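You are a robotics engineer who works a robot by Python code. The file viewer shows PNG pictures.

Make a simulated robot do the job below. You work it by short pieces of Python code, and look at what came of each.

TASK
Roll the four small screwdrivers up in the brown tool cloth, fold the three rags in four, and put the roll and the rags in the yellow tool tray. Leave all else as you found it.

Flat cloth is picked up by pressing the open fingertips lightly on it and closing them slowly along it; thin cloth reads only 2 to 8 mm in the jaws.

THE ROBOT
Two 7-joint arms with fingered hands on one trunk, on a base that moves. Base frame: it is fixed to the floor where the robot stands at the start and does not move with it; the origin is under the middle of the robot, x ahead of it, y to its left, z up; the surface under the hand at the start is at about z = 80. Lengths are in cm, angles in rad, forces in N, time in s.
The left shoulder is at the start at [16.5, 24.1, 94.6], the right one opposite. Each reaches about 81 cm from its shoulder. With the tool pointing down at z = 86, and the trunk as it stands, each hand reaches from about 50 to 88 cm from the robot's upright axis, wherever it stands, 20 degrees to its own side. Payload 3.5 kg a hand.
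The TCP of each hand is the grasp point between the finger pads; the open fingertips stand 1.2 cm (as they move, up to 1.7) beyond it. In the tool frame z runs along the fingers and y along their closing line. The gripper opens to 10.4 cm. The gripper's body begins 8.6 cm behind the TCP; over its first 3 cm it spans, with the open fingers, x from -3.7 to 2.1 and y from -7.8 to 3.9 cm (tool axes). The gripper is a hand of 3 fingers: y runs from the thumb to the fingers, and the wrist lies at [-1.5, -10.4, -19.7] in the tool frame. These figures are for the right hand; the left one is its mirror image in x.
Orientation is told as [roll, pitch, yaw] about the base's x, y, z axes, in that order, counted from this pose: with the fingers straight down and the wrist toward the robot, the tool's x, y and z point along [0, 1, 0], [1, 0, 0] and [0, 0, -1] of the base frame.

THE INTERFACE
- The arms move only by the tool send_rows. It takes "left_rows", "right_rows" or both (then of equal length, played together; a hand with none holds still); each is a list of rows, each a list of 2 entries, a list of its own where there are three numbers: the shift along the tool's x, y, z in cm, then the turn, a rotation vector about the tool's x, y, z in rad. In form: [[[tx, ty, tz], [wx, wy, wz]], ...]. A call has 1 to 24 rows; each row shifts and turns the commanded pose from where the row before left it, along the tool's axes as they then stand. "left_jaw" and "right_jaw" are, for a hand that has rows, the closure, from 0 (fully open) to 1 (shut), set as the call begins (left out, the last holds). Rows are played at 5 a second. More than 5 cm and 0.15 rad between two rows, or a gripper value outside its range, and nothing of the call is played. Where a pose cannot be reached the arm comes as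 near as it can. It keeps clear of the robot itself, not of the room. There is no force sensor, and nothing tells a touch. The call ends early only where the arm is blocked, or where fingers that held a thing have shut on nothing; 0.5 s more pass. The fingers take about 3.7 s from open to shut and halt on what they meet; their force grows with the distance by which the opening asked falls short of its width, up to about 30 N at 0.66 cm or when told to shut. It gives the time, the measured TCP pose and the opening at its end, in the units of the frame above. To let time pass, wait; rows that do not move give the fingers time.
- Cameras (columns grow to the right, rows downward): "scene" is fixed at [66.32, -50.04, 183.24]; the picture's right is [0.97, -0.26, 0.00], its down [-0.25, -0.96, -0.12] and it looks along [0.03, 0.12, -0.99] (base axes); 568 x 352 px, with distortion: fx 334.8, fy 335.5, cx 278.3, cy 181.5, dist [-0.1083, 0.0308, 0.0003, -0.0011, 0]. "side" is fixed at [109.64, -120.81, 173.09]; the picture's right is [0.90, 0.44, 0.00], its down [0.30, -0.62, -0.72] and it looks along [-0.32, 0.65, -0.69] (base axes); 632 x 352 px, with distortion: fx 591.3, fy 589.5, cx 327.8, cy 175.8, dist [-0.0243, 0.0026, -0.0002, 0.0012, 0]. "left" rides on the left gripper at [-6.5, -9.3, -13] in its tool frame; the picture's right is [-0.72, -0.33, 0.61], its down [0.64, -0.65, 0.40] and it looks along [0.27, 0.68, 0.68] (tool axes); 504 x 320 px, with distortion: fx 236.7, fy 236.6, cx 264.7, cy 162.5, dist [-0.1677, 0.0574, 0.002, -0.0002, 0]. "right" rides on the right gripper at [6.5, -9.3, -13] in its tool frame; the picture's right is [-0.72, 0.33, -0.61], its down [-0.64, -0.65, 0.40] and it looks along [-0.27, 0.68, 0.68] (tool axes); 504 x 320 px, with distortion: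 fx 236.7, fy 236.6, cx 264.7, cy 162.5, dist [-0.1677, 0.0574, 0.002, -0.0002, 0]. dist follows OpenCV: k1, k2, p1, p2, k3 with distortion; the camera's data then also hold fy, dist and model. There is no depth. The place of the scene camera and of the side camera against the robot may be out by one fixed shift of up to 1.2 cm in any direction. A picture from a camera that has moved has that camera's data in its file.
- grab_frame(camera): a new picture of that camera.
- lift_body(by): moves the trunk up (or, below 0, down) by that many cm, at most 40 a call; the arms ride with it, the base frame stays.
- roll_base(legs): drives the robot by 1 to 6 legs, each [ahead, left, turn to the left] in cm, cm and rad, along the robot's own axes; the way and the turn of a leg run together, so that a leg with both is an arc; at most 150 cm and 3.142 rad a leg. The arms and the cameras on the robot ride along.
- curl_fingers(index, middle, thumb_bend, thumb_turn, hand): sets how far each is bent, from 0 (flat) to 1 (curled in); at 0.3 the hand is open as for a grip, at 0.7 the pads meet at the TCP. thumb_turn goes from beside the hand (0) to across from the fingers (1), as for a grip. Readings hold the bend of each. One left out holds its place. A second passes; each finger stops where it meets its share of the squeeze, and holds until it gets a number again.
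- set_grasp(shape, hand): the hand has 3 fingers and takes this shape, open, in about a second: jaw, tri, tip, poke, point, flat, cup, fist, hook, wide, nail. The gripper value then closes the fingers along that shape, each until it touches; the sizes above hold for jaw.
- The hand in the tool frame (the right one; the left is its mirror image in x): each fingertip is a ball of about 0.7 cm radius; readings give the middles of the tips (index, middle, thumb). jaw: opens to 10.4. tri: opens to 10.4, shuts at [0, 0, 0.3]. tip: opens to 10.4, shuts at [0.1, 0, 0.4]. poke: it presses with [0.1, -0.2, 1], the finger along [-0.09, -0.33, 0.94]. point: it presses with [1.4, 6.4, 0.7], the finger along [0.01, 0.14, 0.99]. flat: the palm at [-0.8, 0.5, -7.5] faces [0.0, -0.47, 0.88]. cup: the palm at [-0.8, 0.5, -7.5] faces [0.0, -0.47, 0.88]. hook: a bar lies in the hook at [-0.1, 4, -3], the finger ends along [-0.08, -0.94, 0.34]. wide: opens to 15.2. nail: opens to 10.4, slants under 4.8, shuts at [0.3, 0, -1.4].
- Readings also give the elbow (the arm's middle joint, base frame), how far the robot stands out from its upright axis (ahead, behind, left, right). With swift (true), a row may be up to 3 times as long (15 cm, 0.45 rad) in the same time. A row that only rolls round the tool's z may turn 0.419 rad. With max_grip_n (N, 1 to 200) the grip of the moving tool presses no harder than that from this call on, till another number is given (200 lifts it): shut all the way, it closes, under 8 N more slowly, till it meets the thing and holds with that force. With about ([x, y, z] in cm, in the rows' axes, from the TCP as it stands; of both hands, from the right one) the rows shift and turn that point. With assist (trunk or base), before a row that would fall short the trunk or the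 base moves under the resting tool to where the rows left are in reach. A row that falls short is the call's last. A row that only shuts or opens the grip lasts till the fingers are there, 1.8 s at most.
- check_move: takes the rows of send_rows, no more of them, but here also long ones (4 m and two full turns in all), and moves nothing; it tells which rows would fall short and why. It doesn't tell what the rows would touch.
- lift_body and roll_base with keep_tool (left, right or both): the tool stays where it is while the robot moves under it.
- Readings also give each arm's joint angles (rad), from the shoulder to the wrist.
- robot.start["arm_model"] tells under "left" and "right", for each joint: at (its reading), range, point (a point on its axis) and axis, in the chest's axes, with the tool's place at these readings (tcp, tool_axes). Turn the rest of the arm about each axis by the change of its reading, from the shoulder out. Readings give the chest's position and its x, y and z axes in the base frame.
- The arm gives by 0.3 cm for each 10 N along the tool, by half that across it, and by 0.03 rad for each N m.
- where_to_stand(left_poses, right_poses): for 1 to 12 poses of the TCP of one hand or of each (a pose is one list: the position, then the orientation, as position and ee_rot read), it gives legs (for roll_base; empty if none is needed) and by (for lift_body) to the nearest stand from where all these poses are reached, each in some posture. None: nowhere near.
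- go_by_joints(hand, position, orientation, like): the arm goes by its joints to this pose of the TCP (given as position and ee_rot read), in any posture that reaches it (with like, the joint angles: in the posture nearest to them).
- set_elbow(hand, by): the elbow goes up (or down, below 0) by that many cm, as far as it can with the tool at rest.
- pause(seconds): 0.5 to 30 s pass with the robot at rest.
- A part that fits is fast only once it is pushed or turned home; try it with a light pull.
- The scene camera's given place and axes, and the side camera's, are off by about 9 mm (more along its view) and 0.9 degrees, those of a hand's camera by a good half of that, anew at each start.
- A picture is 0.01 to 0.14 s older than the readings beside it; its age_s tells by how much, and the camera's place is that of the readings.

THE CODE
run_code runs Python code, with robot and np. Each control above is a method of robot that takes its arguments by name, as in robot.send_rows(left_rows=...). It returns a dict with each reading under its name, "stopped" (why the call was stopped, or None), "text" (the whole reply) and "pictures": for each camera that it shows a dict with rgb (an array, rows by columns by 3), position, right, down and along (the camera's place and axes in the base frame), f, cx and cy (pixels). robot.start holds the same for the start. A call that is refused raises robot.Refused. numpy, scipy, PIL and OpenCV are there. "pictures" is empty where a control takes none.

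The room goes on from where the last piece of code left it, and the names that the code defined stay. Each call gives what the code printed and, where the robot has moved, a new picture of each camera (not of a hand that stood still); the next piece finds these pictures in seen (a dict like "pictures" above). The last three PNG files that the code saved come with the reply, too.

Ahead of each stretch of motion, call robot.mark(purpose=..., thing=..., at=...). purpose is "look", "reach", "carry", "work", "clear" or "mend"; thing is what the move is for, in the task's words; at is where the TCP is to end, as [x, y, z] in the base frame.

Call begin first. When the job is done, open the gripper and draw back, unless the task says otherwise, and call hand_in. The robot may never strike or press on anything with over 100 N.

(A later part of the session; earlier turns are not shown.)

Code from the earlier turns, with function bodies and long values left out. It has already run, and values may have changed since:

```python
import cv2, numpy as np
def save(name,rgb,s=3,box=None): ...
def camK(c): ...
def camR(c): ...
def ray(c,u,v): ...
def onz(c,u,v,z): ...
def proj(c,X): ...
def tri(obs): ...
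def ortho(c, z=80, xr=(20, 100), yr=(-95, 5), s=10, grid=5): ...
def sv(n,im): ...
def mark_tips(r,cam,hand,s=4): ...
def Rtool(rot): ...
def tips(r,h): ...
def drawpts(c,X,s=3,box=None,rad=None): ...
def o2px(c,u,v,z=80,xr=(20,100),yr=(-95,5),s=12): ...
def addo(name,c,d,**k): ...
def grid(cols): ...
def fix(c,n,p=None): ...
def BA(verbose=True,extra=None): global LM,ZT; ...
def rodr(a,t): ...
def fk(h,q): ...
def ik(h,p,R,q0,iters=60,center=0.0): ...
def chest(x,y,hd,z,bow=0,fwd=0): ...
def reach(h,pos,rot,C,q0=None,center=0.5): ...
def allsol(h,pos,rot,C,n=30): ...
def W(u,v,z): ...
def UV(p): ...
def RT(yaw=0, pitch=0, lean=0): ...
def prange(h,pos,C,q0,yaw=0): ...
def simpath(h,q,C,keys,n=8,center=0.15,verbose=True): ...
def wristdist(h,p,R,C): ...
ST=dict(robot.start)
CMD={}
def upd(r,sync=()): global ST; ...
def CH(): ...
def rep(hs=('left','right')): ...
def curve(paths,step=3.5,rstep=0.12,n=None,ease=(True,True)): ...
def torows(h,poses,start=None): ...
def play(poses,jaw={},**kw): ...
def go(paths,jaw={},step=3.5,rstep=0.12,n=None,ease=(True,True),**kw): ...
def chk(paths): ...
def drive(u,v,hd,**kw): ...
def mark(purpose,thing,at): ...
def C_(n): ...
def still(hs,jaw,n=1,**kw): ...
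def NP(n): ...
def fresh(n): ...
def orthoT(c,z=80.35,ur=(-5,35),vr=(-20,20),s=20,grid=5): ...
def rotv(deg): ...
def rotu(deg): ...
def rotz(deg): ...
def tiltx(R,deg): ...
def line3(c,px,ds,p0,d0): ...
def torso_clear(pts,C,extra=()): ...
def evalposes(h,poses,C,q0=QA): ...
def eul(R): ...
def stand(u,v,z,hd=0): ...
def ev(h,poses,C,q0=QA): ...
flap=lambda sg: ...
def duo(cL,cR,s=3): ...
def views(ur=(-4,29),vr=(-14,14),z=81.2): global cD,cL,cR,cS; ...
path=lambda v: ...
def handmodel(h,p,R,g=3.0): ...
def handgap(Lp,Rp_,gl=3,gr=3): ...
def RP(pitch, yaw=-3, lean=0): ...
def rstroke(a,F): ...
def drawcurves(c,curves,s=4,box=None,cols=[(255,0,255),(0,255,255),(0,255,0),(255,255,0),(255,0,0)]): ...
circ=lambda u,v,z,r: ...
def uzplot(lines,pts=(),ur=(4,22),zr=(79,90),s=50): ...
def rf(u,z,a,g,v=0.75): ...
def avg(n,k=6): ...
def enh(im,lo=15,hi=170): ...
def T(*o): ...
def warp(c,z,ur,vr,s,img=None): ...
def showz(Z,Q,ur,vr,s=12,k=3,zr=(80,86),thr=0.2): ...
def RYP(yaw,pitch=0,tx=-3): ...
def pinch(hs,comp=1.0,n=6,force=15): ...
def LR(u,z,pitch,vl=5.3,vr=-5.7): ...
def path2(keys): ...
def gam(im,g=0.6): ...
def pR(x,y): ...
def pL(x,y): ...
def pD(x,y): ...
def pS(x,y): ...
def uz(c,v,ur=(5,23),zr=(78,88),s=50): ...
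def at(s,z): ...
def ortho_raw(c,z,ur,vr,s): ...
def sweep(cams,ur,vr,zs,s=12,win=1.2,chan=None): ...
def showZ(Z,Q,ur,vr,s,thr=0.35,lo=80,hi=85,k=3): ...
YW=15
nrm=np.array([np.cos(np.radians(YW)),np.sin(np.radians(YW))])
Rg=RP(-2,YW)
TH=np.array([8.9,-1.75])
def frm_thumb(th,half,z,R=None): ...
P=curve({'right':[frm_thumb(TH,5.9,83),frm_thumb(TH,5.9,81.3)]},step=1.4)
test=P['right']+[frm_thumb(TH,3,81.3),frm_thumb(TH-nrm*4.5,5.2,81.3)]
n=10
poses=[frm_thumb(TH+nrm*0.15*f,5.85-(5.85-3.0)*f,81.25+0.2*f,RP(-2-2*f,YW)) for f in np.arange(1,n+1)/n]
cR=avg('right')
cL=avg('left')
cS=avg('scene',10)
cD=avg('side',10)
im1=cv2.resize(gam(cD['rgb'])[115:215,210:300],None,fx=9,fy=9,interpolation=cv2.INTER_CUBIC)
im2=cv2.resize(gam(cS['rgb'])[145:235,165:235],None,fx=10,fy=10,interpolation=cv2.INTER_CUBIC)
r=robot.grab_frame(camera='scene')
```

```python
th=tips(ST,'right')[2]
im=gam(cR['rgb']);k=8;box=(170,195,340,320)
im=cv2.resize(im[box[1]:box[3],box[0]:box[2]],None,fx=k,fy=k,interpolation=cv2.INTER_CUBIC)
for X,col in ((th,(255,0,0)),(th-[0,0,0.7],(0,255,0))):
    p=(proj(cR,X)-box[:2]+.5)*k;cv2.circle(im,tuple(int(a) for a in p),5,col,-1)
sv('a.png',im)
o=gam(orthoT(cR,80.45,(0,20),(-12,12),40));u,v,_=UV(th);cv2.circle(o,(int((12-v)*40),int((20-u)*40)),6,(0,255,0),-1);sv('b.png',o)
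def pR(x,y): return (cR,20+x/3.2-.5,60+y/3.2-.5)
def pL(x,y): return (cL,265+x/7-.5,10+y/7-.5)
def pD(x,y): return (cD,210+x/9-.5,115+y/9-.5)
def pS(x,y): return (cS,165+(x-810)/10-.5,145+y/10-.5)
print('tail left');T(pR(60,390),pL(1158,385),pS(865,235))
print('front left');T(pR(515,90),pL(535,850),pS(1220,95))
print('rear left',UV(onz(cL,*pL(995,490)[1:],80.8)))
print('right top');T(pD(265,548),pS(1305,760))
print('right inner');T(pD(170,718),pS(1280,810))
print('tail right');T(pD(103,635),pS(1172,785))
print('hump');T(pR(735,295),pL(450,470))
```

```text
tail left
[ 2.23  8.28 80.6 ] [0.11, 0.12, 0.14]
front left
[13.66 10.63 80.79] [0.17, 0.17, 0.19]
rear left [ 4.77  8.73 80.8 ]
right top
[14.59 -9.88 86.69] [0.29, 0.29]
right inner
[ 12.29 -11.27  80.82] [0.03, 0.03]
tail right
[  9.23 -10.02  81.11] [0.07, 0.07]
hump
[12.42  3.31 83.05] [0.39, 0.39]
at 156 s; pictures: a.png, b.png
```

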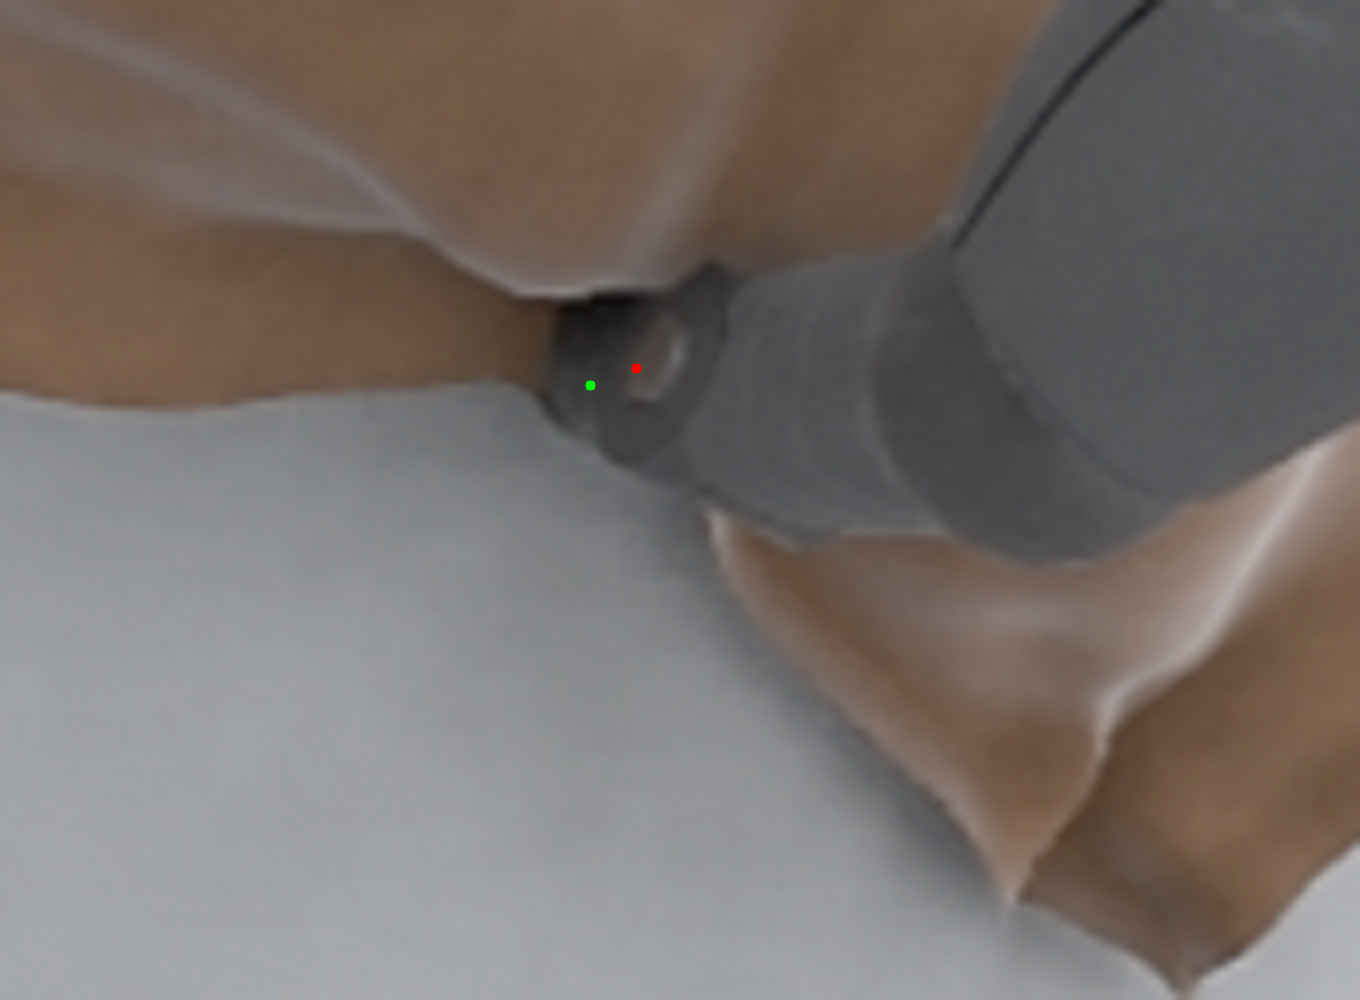

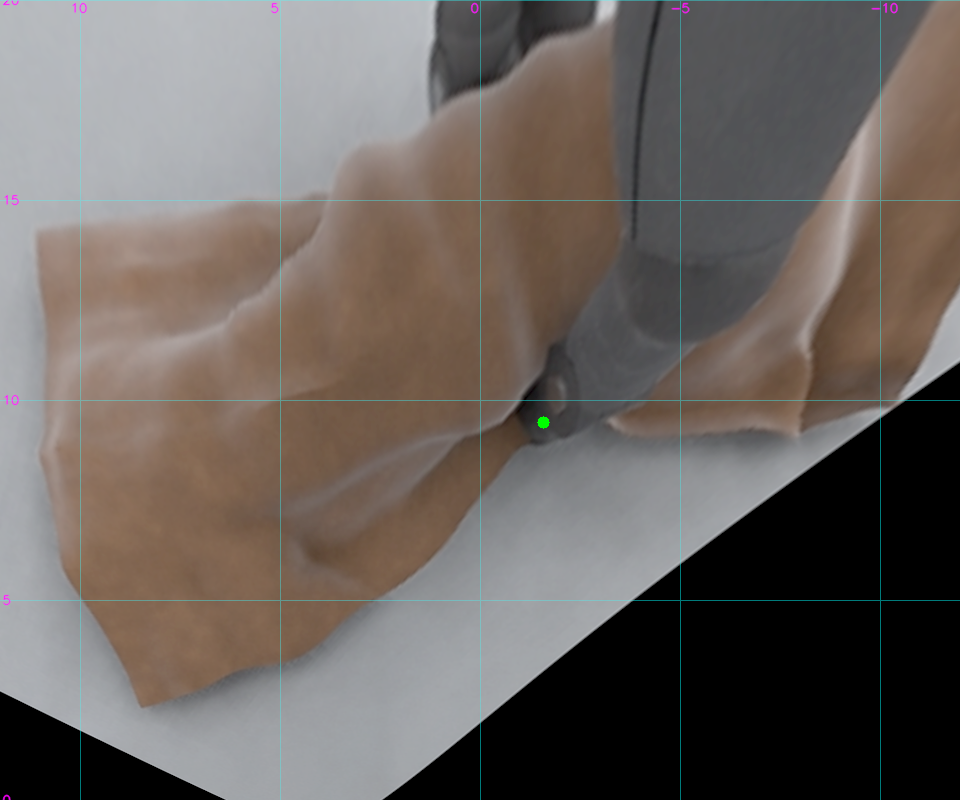

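```python
c0=UV(CMD['right'][0])[:2];n=8
poses=[(W(*c0,81.28),RP(-4,YW))]
for f in np.arange(1,n+1)/n:
    q=c0-nrm*1.75*f;poses.append((W(q[0],q[1],81.28-0.0*f),RP(-4,YW)))
mark('work','brown tool cloth',poses[-1][0])
play({'right':poses},{'right':0.27});rep(('right',));views((0,30),(-20,20),81.5)
```

```text
t 158.5 stopped: None base [5.05, -21.8, -0.213] chest [9.42, -22.82, 120.92]
  right uvz [10.18 -1.32 81.56] err [-0.06  0.07  0.28] rot err 0.003 w 7.71 elbow [24.5, -66.5, 106.6] q [ 1.14  0.63 -1.67  2.03  0.27 -1.14  1.31]
     tips [[14.4, 0.56, 81.5], [14.86, -1.18, 81.51], [5.81, -2.49, 80.93]] tool [[0.72, 4.55, 0.37], [-1.08, 4.54, 0.36], [0.01, -4.56, 0.32]] bend [0.41, 0.41, 0.4, 0.99]
at 159 s; pictures: scene, right, side, a.png, b.png
```

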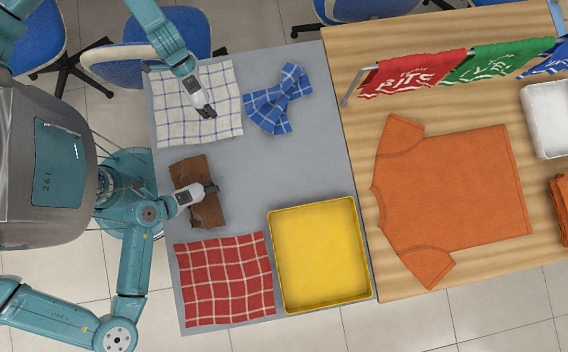

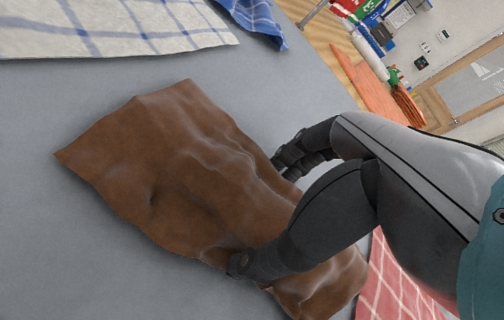

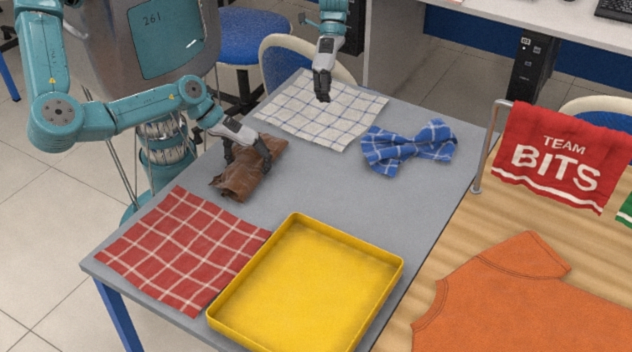

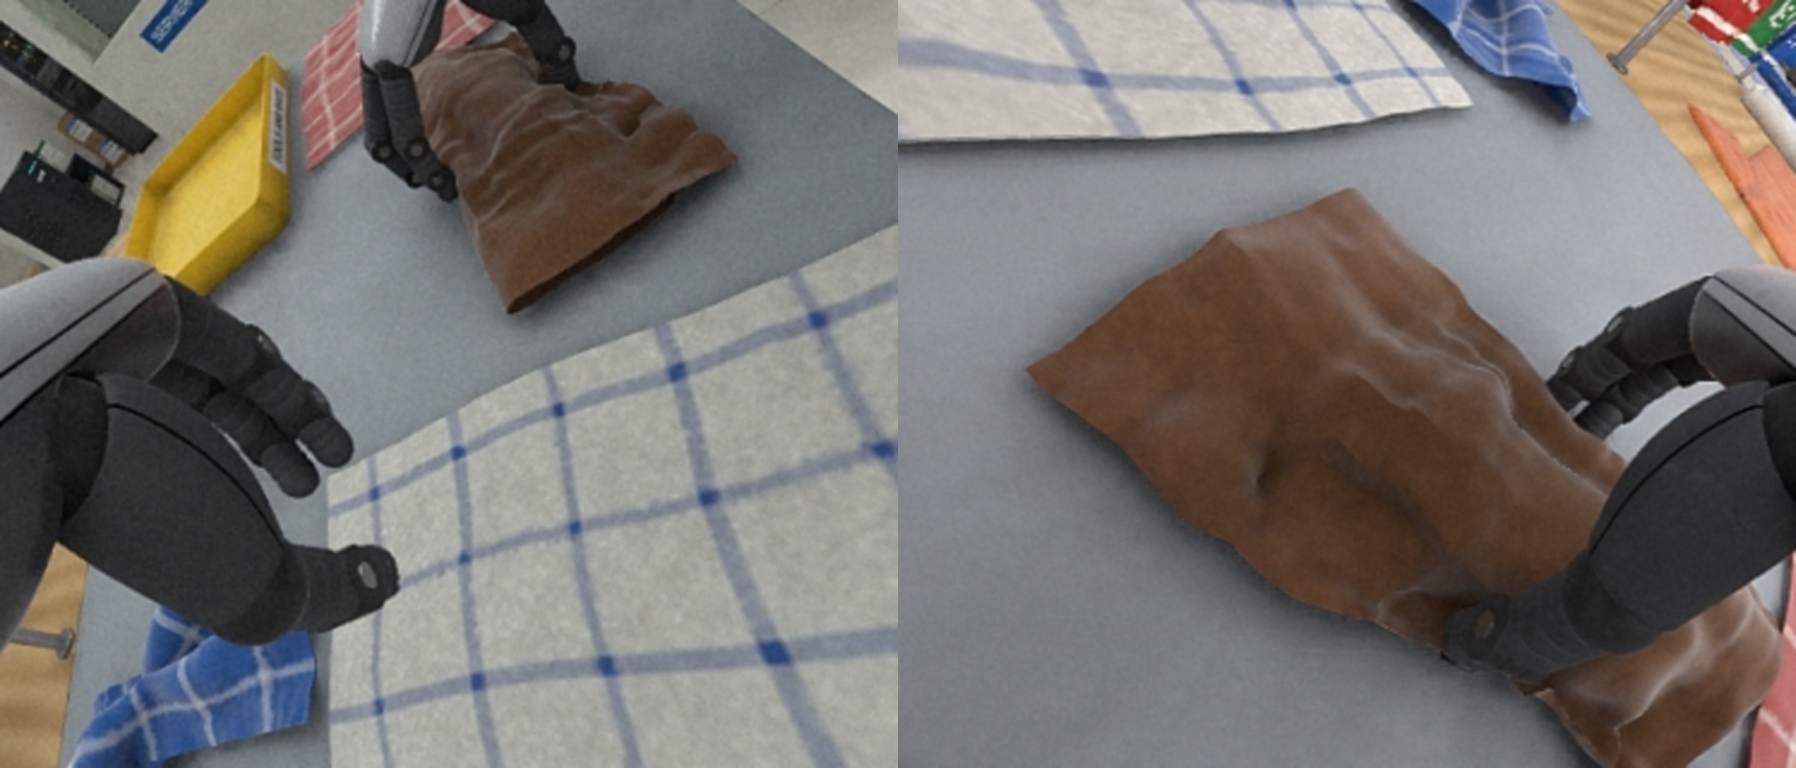

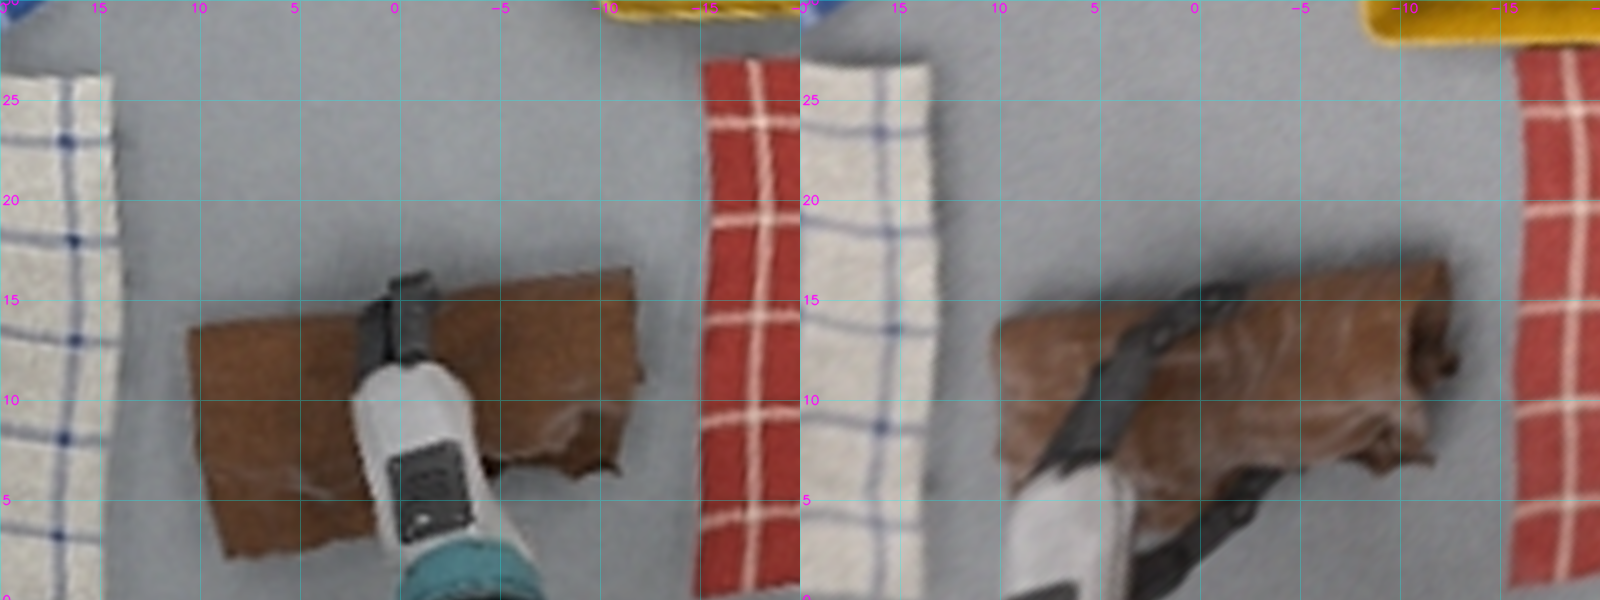

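```python
c0=UV(CMD['right'][0])[:2]
mark('reach','roll',W(c0[0],c0[1],81.8))
play({'right':[(W(*c0,81.65),RP(-2,YW)),(W(*c0,81.8),RP(0,YW))]+[(W(*c0,81.8),RP(0,YW))]*6},{'right':0.6},max_grip_n=8)
rep(('right',));views((0,30),(-20,20),81.5)
```

```text
t 160.6 stopped: None base [5.05, -21.8, -0.213] chest [9.41, -22.82, 120.93]
  right uvz [10.24 -1.31 82.22] err [-0.    0.08  0.42] rot err 0.004 w 4.47 elbow [25.4, -66.2, 107.4] q [ 1.18  0.61 -1.65  2.02  0.4  -1.16  1.26]
     tips [[12.88, 0.03, 81.86], [13.01, -1.7, 81.82], [7.16, -2.24, 81.86]] tool [[0.6, 2.89, 0.37], [-1.1, 2.57, 0.41], [-0.1, -3.22, 0.35]] bend [0.53, 0.55, 0.52, 1.0]
at 161 s; pictures: scene, right, side, a.png, b.png
```

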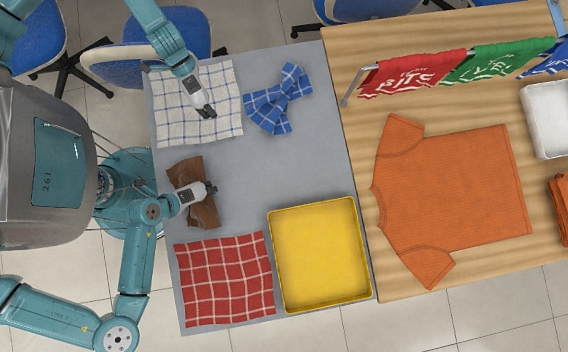

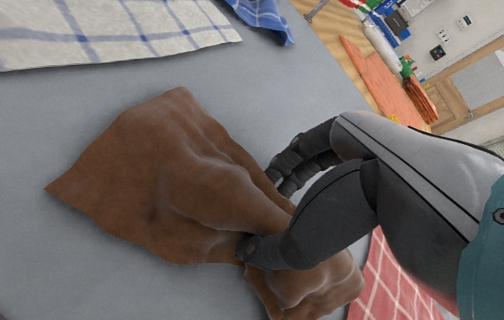

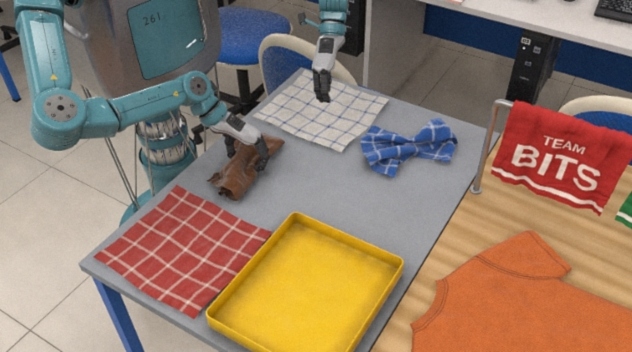

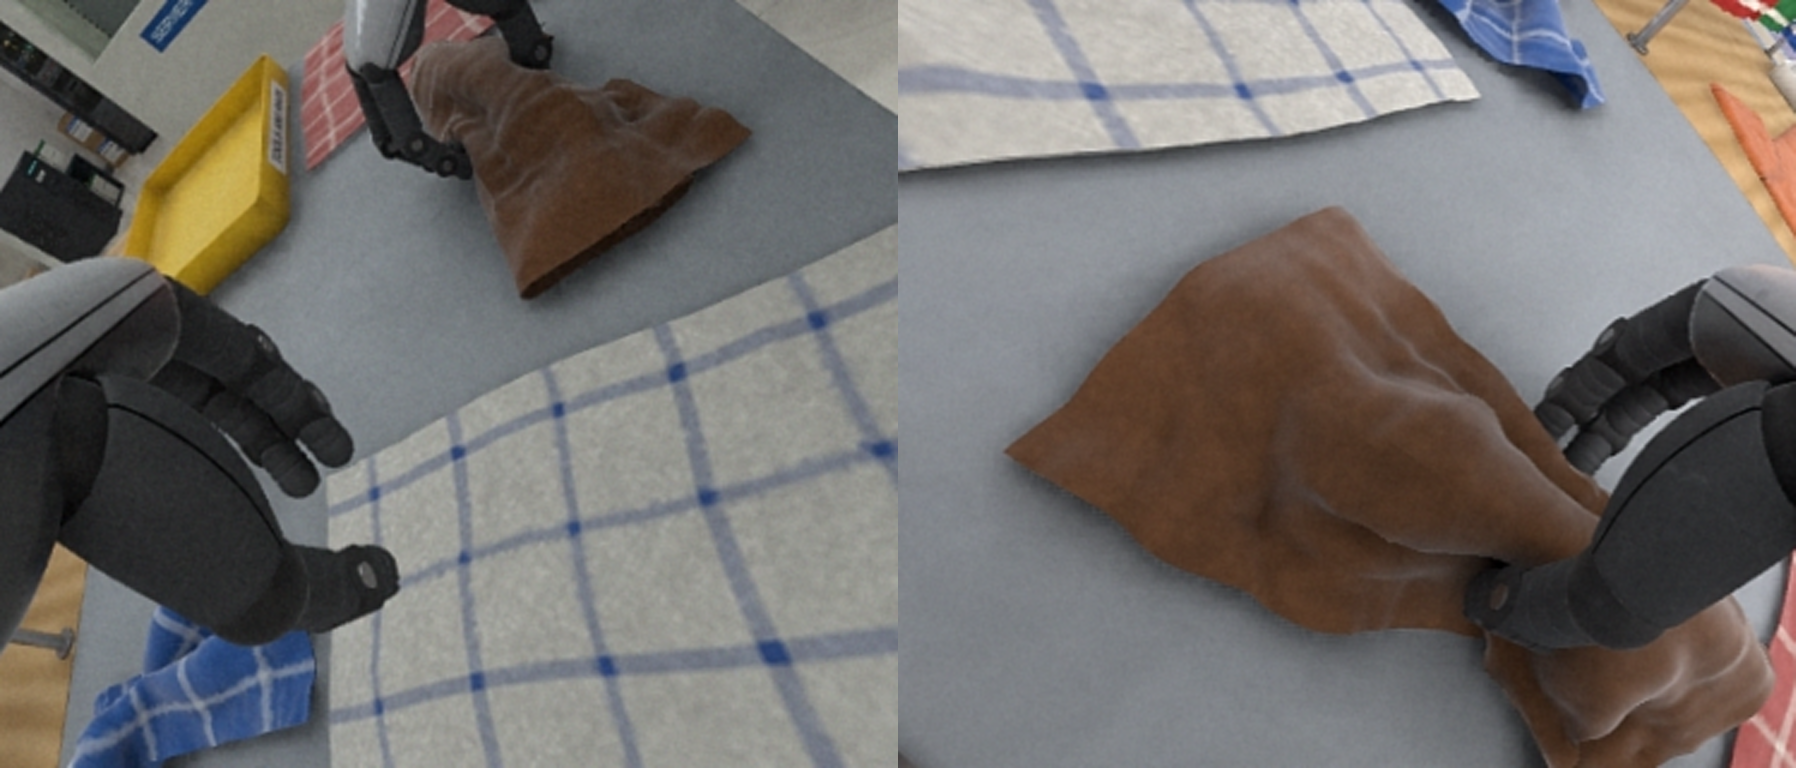

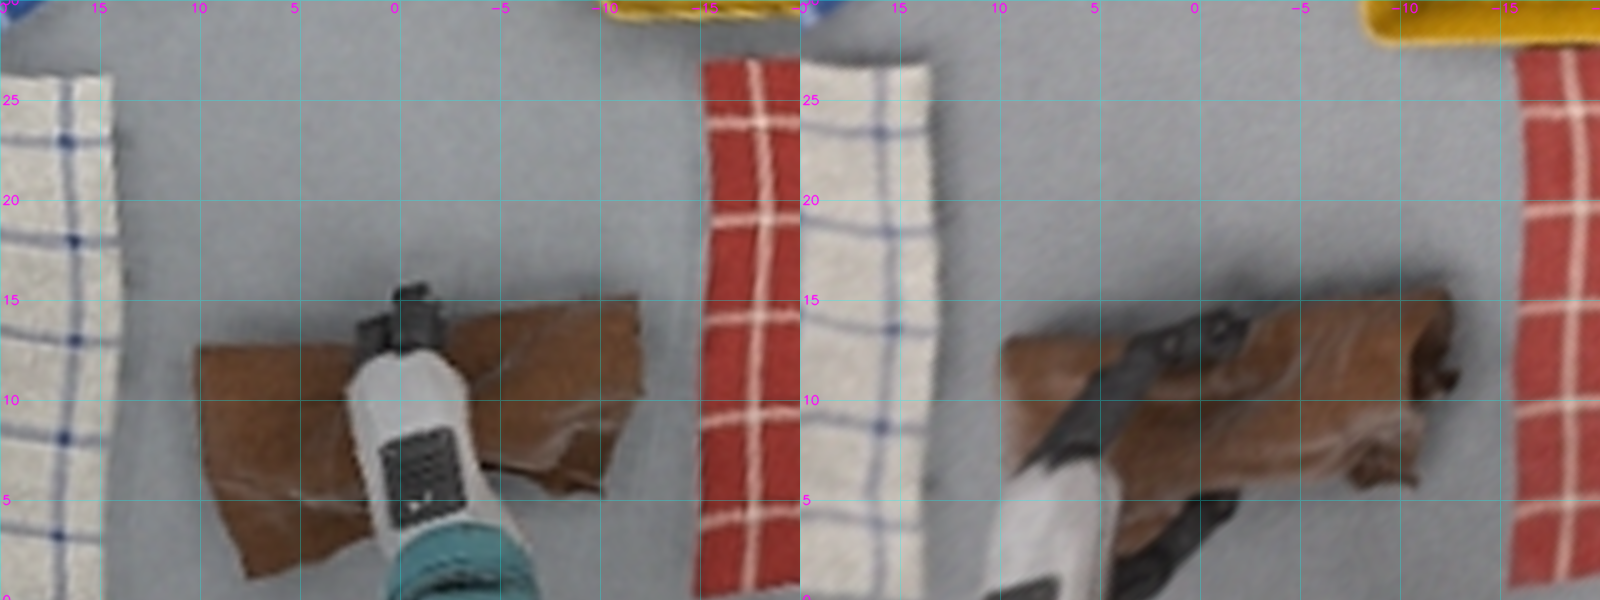

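```python
c0=UV(CMD['right'][0])[:2]
def along(d,z,p): q=c0+nrm*d;return (W(q[0],q[1],z),RP(p,YW))
P=curve({'right':[along(0.1,83.2,-2),along(2.5,86.3,-14),along(7.5,88,-30)]},step=1.5,rstep=0.09)
print(len(P['right']),handgap(CMD['left'],P['right'][-1],3,5));r=chk(P)
if 'every row' in r['text']:
    mark('work','roll',P['right'][-1][0])
    play(P,{'right':0.66},max_grip_n=10);rep(('right',));views((0,30),(-20,20),86)
```

```text
10 (13.8, 5, 5)
every row is in reach
right fingertips at the last pose, as now bent (base frame): [[56.3, -35.4, 89.2], [56.3, -37.1, 89.0], [51.2, -37.0, 86.3]]
STOPPED stopped in row 6 (right hand): the held thing left the tool; the commanded pose is now the measured one
t 163.0 stopped: stopped in row 6 (right hand): the held thing left the tool; the commanded pose is now the measured one base [5.05, -21.8, -0.213] chest [9.44, -22.84, 120.92]
  right uvz [13.03 -0.58 86.63] err [0. 0. 0.] rot err 0.000 w 3.45 elbow [24.3, -67.2, 107.2] q [ 1.15  0.66 -1.63  2.11  0.09 -1.15  1.37]
     tips [[15.16, 0.63, 86.93], [15.62, -0.98, 86.93], [10.81, -1.2, 85.69]] tool [[0.61, 2.37, 0.36], [-1.06, 2.39, 0.36], [-0.02, -2.47, 0.28]] bend [0.57, 0.57, 0.57, 1.0]
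at 163 s; pictures: scene, right, side, a.png, b.png
```

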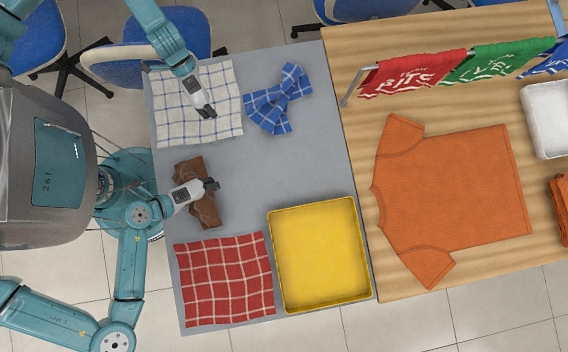

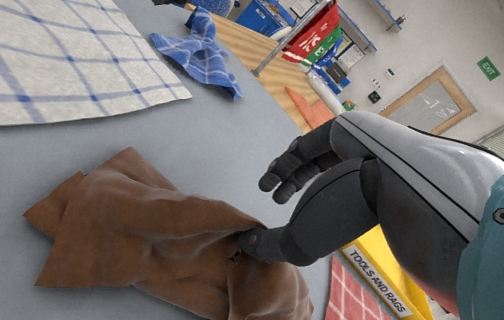

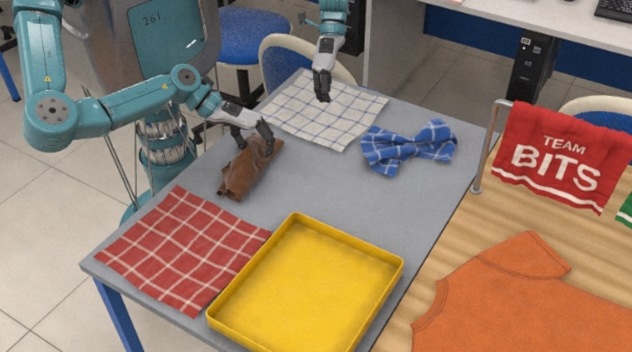

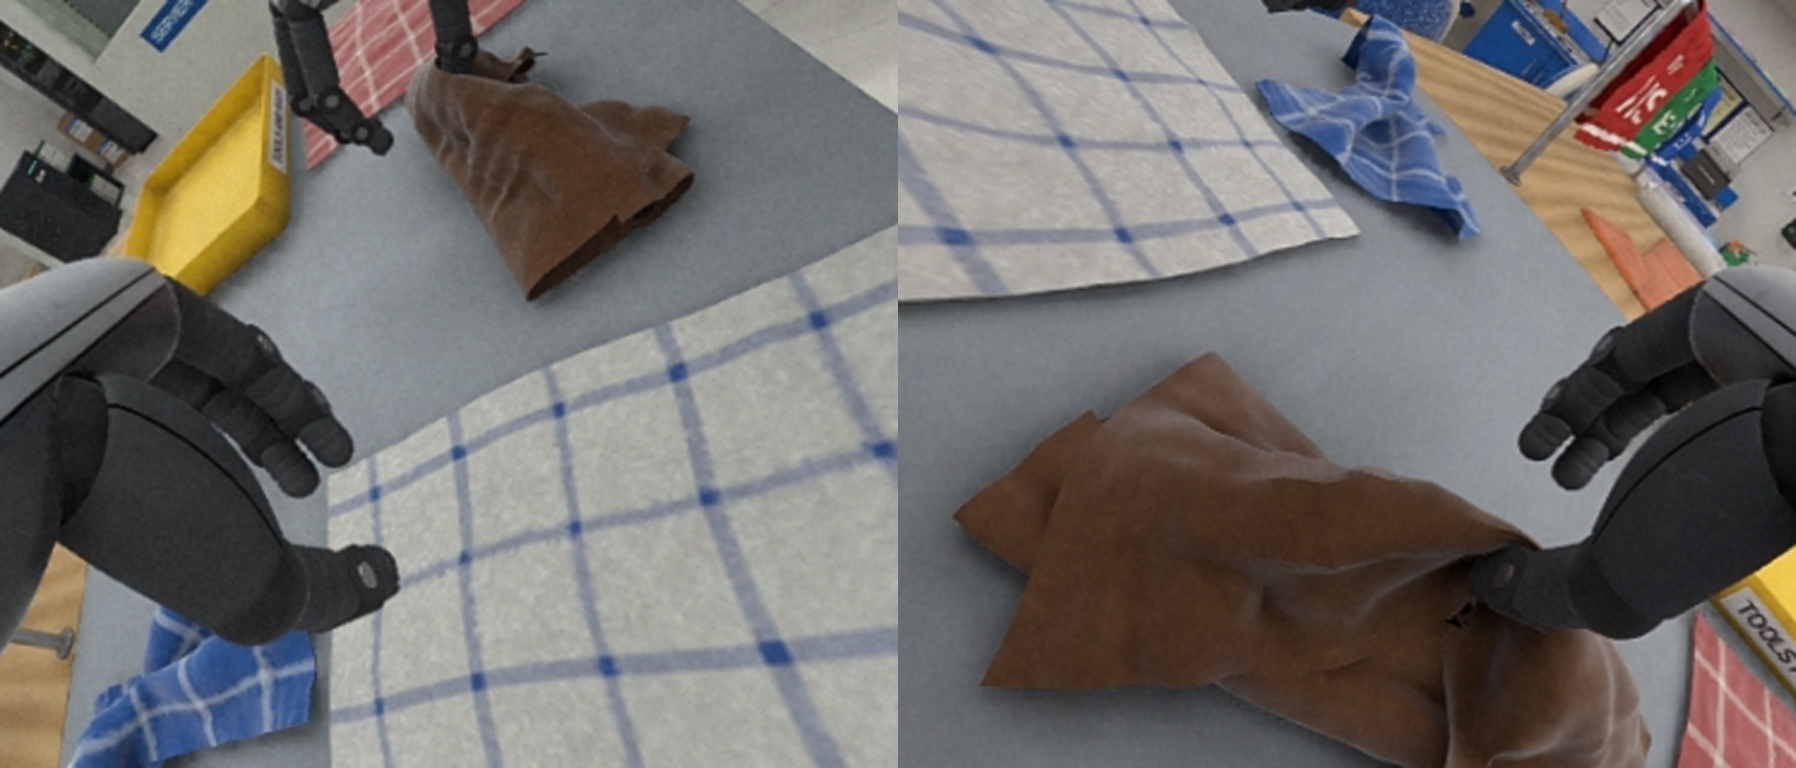

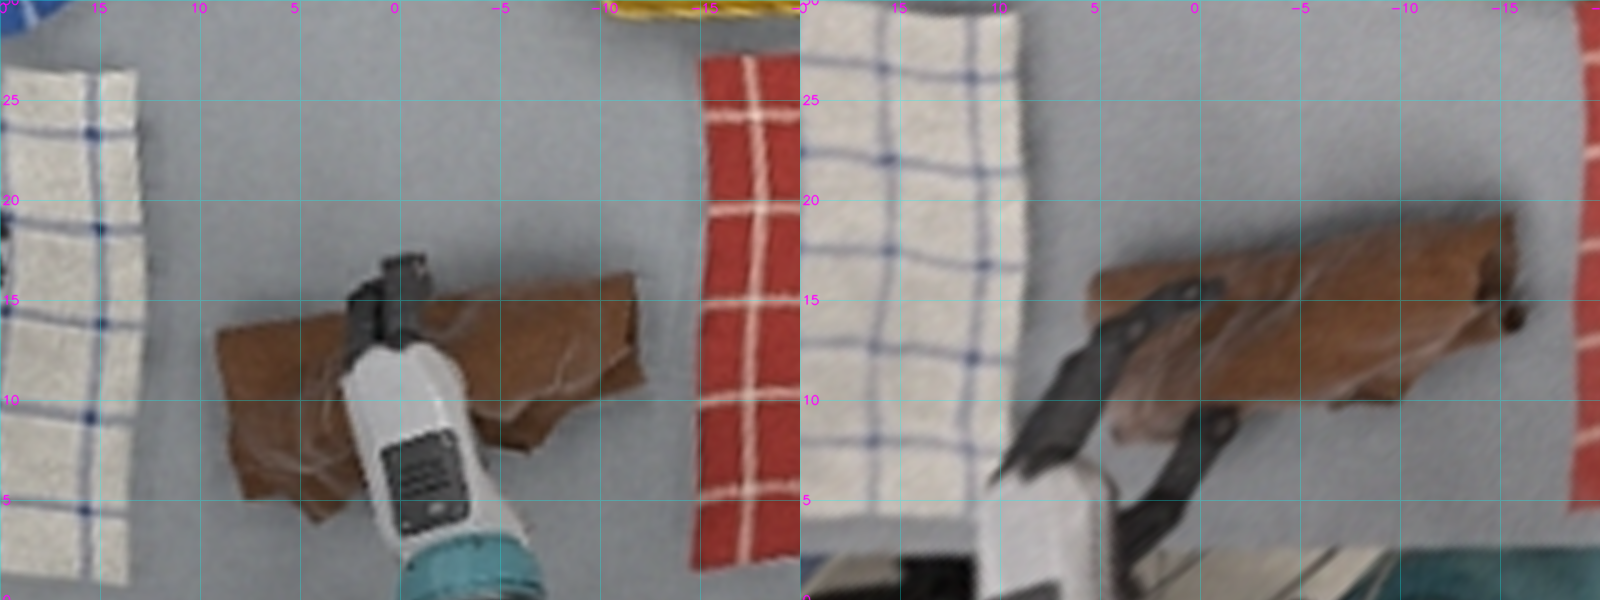

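```python
cR=avg('right');cL=avg('left');cS=avg('scene',10);cD=avg('side',10)
save('a.png',gam(cR['rgb']),4,(10,130,380,320))
save('b.png',gam(cL['rgb']),7,(255,0,440,135))
im1=cv2.resize(gam(cD['rgb'])[115:215,205:295],None,fx=9,fy=9,interpolation=cv2.INTER_CUBIC)
im2=cv2.resize(gam(cS['rgb'])[145:235,165:235],None,fx=10,fy=10,interpolation=cv2.INTER_CUBIC)
sv('c.png',np.hstack([im1,im2]))
```

```text
at 163 s; pictures: a.png, b.png, c.png
```

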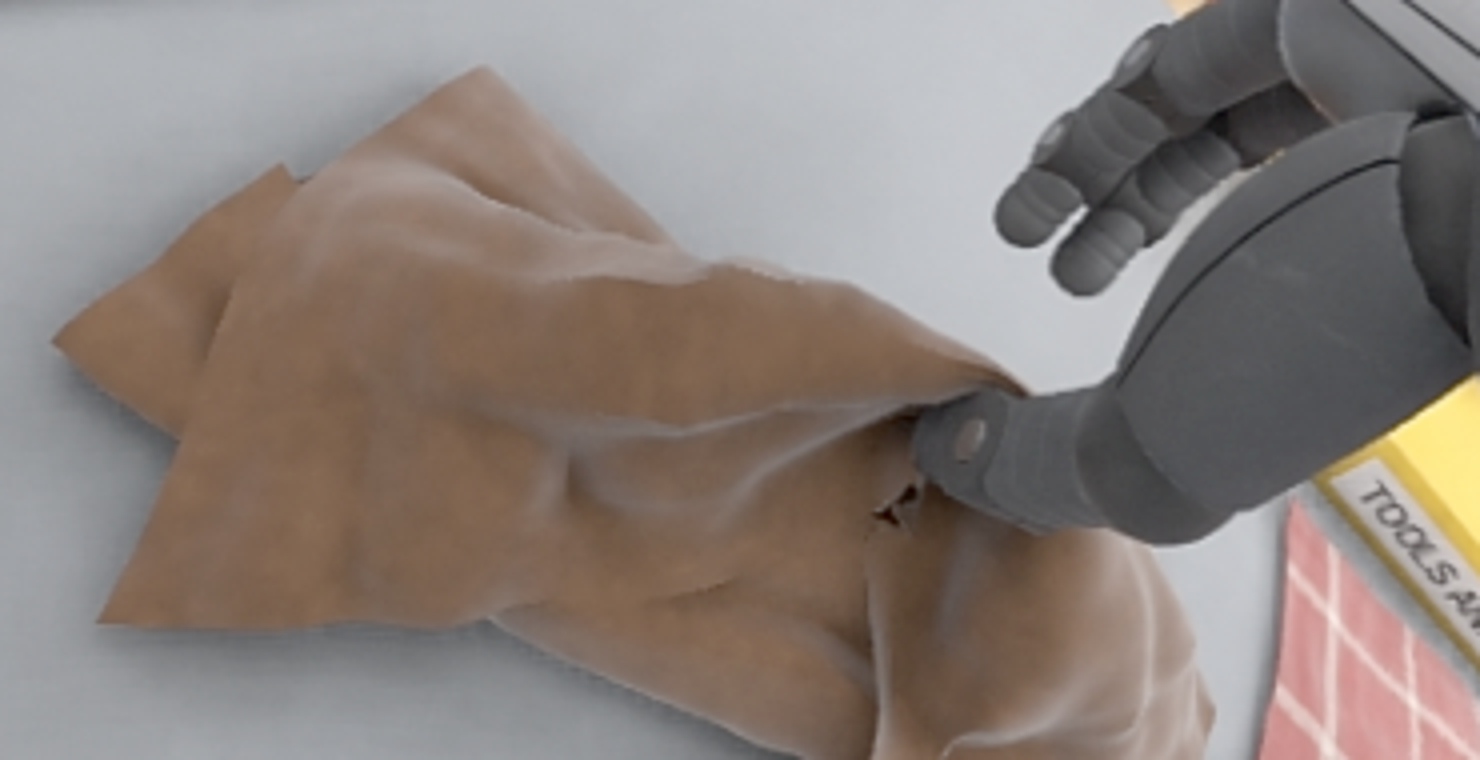

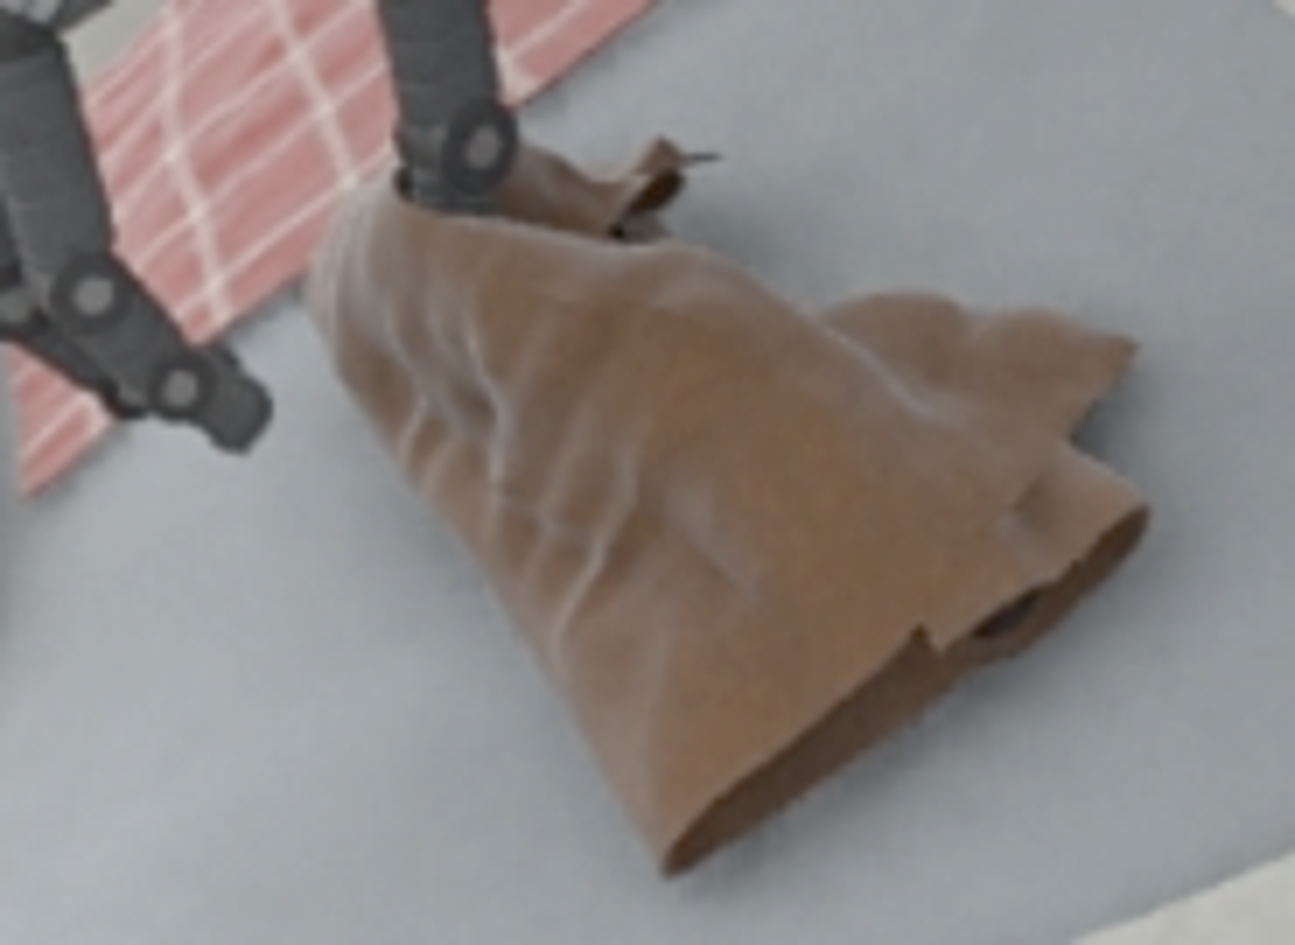

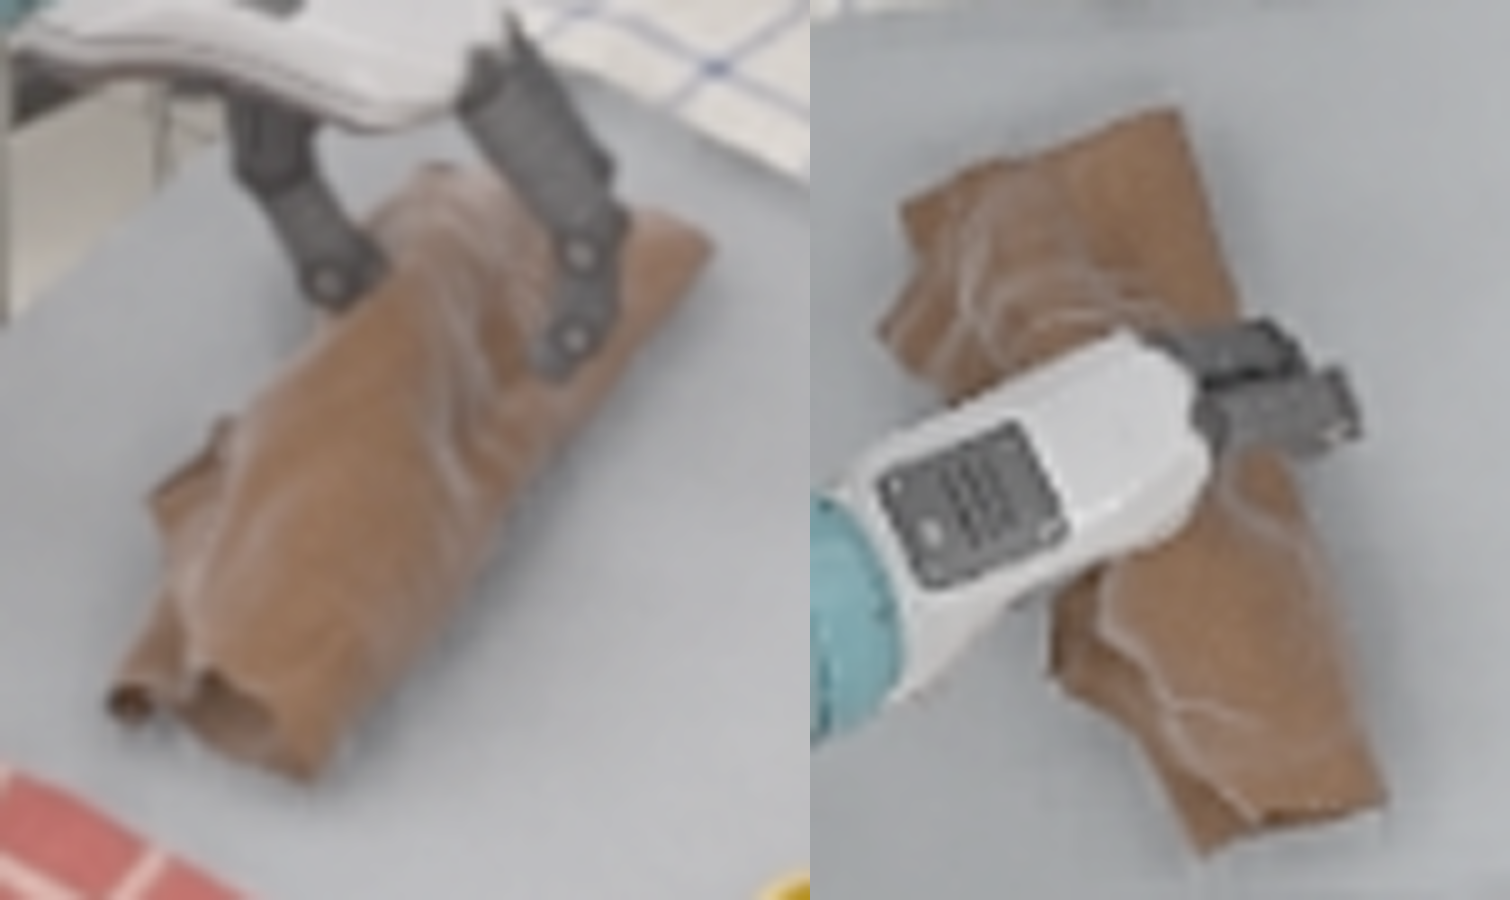

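```python
def pR(x,y): return (cR,10+x/4-.5,130+y/4-.5)
def pL(x,y): return (cL,255+x/7-.5,0+y/7-.5)
def pD(x,y): return (cD,205+x/9-.5,115+y/9-.5)
def pS(x,y): return (cS,165+(x-810)/10-.5,145+y/10-.5)
print('tail left');T(pR(98,622),pL(1138,345),pS(878,332))
print('rear left');T(pR(52,345),pL(1150,510),pS(900,208))
print('inner corner left');T(pR(283,163),pL(940,652))
print('front left');T(pR(483,67),pL(668,878),pS(1178,110))
print('tail right');T(pL(718,157),pD(148,497),pS(1052,675))
print('inner right');T(pD(108,705),pS(1205,853))
print('front right');T(pD(310,778),pS(1386,800))
print('butt',UV(onz(cL,*pL(1005,620)[1:],81.3)))
for nm,p,z in (('edge mid',(730,580),82.5),('edge',(490,615),81),('rear mid',(800,755),81),('notch',(885,515),84)):
    print(nm,UV(onz(cR,*pR(*p)[1:],z)))
print('ridge');T(pR(1000,385),pL(400,195));T(pR(720,262),pL(490,400))
sv('a.png',np.hstack([gam(orthoT(cR,82,(0,20),(-12,12),36)),gam(orthoT(cS,82,(0,20),(-14,12),36))]))
```

```text
tail left
[ 2.19  5.2  80.54] [0.06, 0.1, 0.11]
rear left
[ 3.5   8.75 80.85] [0.02, 0.08, 0.07]
inner corner left
[ 7.05  9.8  81.6 ] [0.1, 0.1]
front left
[12.37 10.43 80.73] [0.17, 0.11, 0.18]
tail right
[ 5.97 -6.08 81.05] [0.15, 0.1, 0.22]
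inner right
[  9.76 -12.21  80.76] [0.13, 0.13]
front right
[ 15.43 -11.52  80.58] [0.03, 0.03]
butt [ 5.95  9.66 81.3 ]
edge mid [ 7.88 -0.3  82.5 ]
edge [ 5.36  1.93 81.  ]
rear mid [ 7.43 -3.55 81.  ]
notch [ 9.97 -1.4  84.  ]
ridge
[10.61 -0.71 87.43] [0.08, 0.08]
[10.62  3.61 85.22] [0.56, 0.56]
at 163 s; pictures: a.png
```

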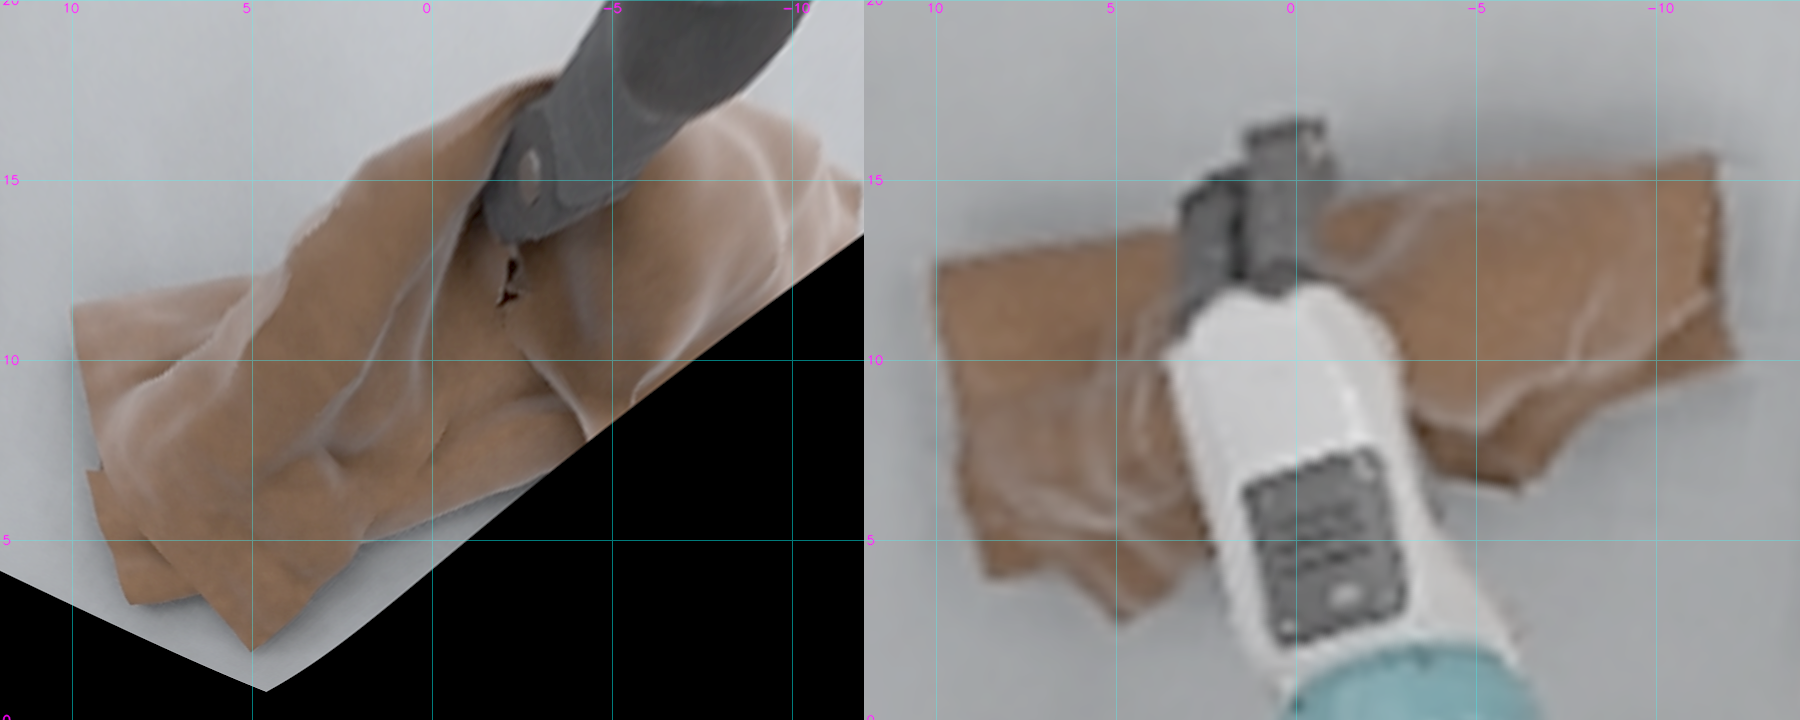

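```python
def thumb_pose(u,v,z,pitch,half,yaw=YW,tz=0.3):
    R=RP(pitch,yaw);return (W(u,v,z)-R@np.array([0,-half,tz]),R)
mark('mend','brown tool cloth',thumb_pose(8.2,-1.8,83.9,-15,2.5)[0])
P=curve({'right':[thumb_pose(10.5,-1.25,84.4,-15,2.47),thumb_pose(9.7,-1.45,83.9,-15,2.47),thumb_pose(8.2,-1.8,83.8,-15,2.47)]},step=0.9)
play(P);rep(('right',));views((0,30),(-20,20),82)
```

```text
t 164.7 stopped: None base [5.05, -21.8, -0.213] chest [9.44, -22.83, 120.92]
  right uvz [10.43 -1.2  84.72] err [ 0.    0.   -0.01] rot err 0.009 w 3.45 elbow [22.5, -67.8, 106.0] q [ 1.07  0.7  -1.65  2.16  0.   -1.16  1.39]
     tips [[12.57, 0.01, 85.01], [13.03, -1.6, 85.0], [8.21, -1.82, 83.79]] tool [[0.61, 2.37, 0.36], [-1.06, 2.39, 0.36], [-0.02, -2.47, 0.28]] bend [0.57, 0.57, 0.57, 1.0]
at 165 s; pictures: scene, right, side, a.png, b.png
```

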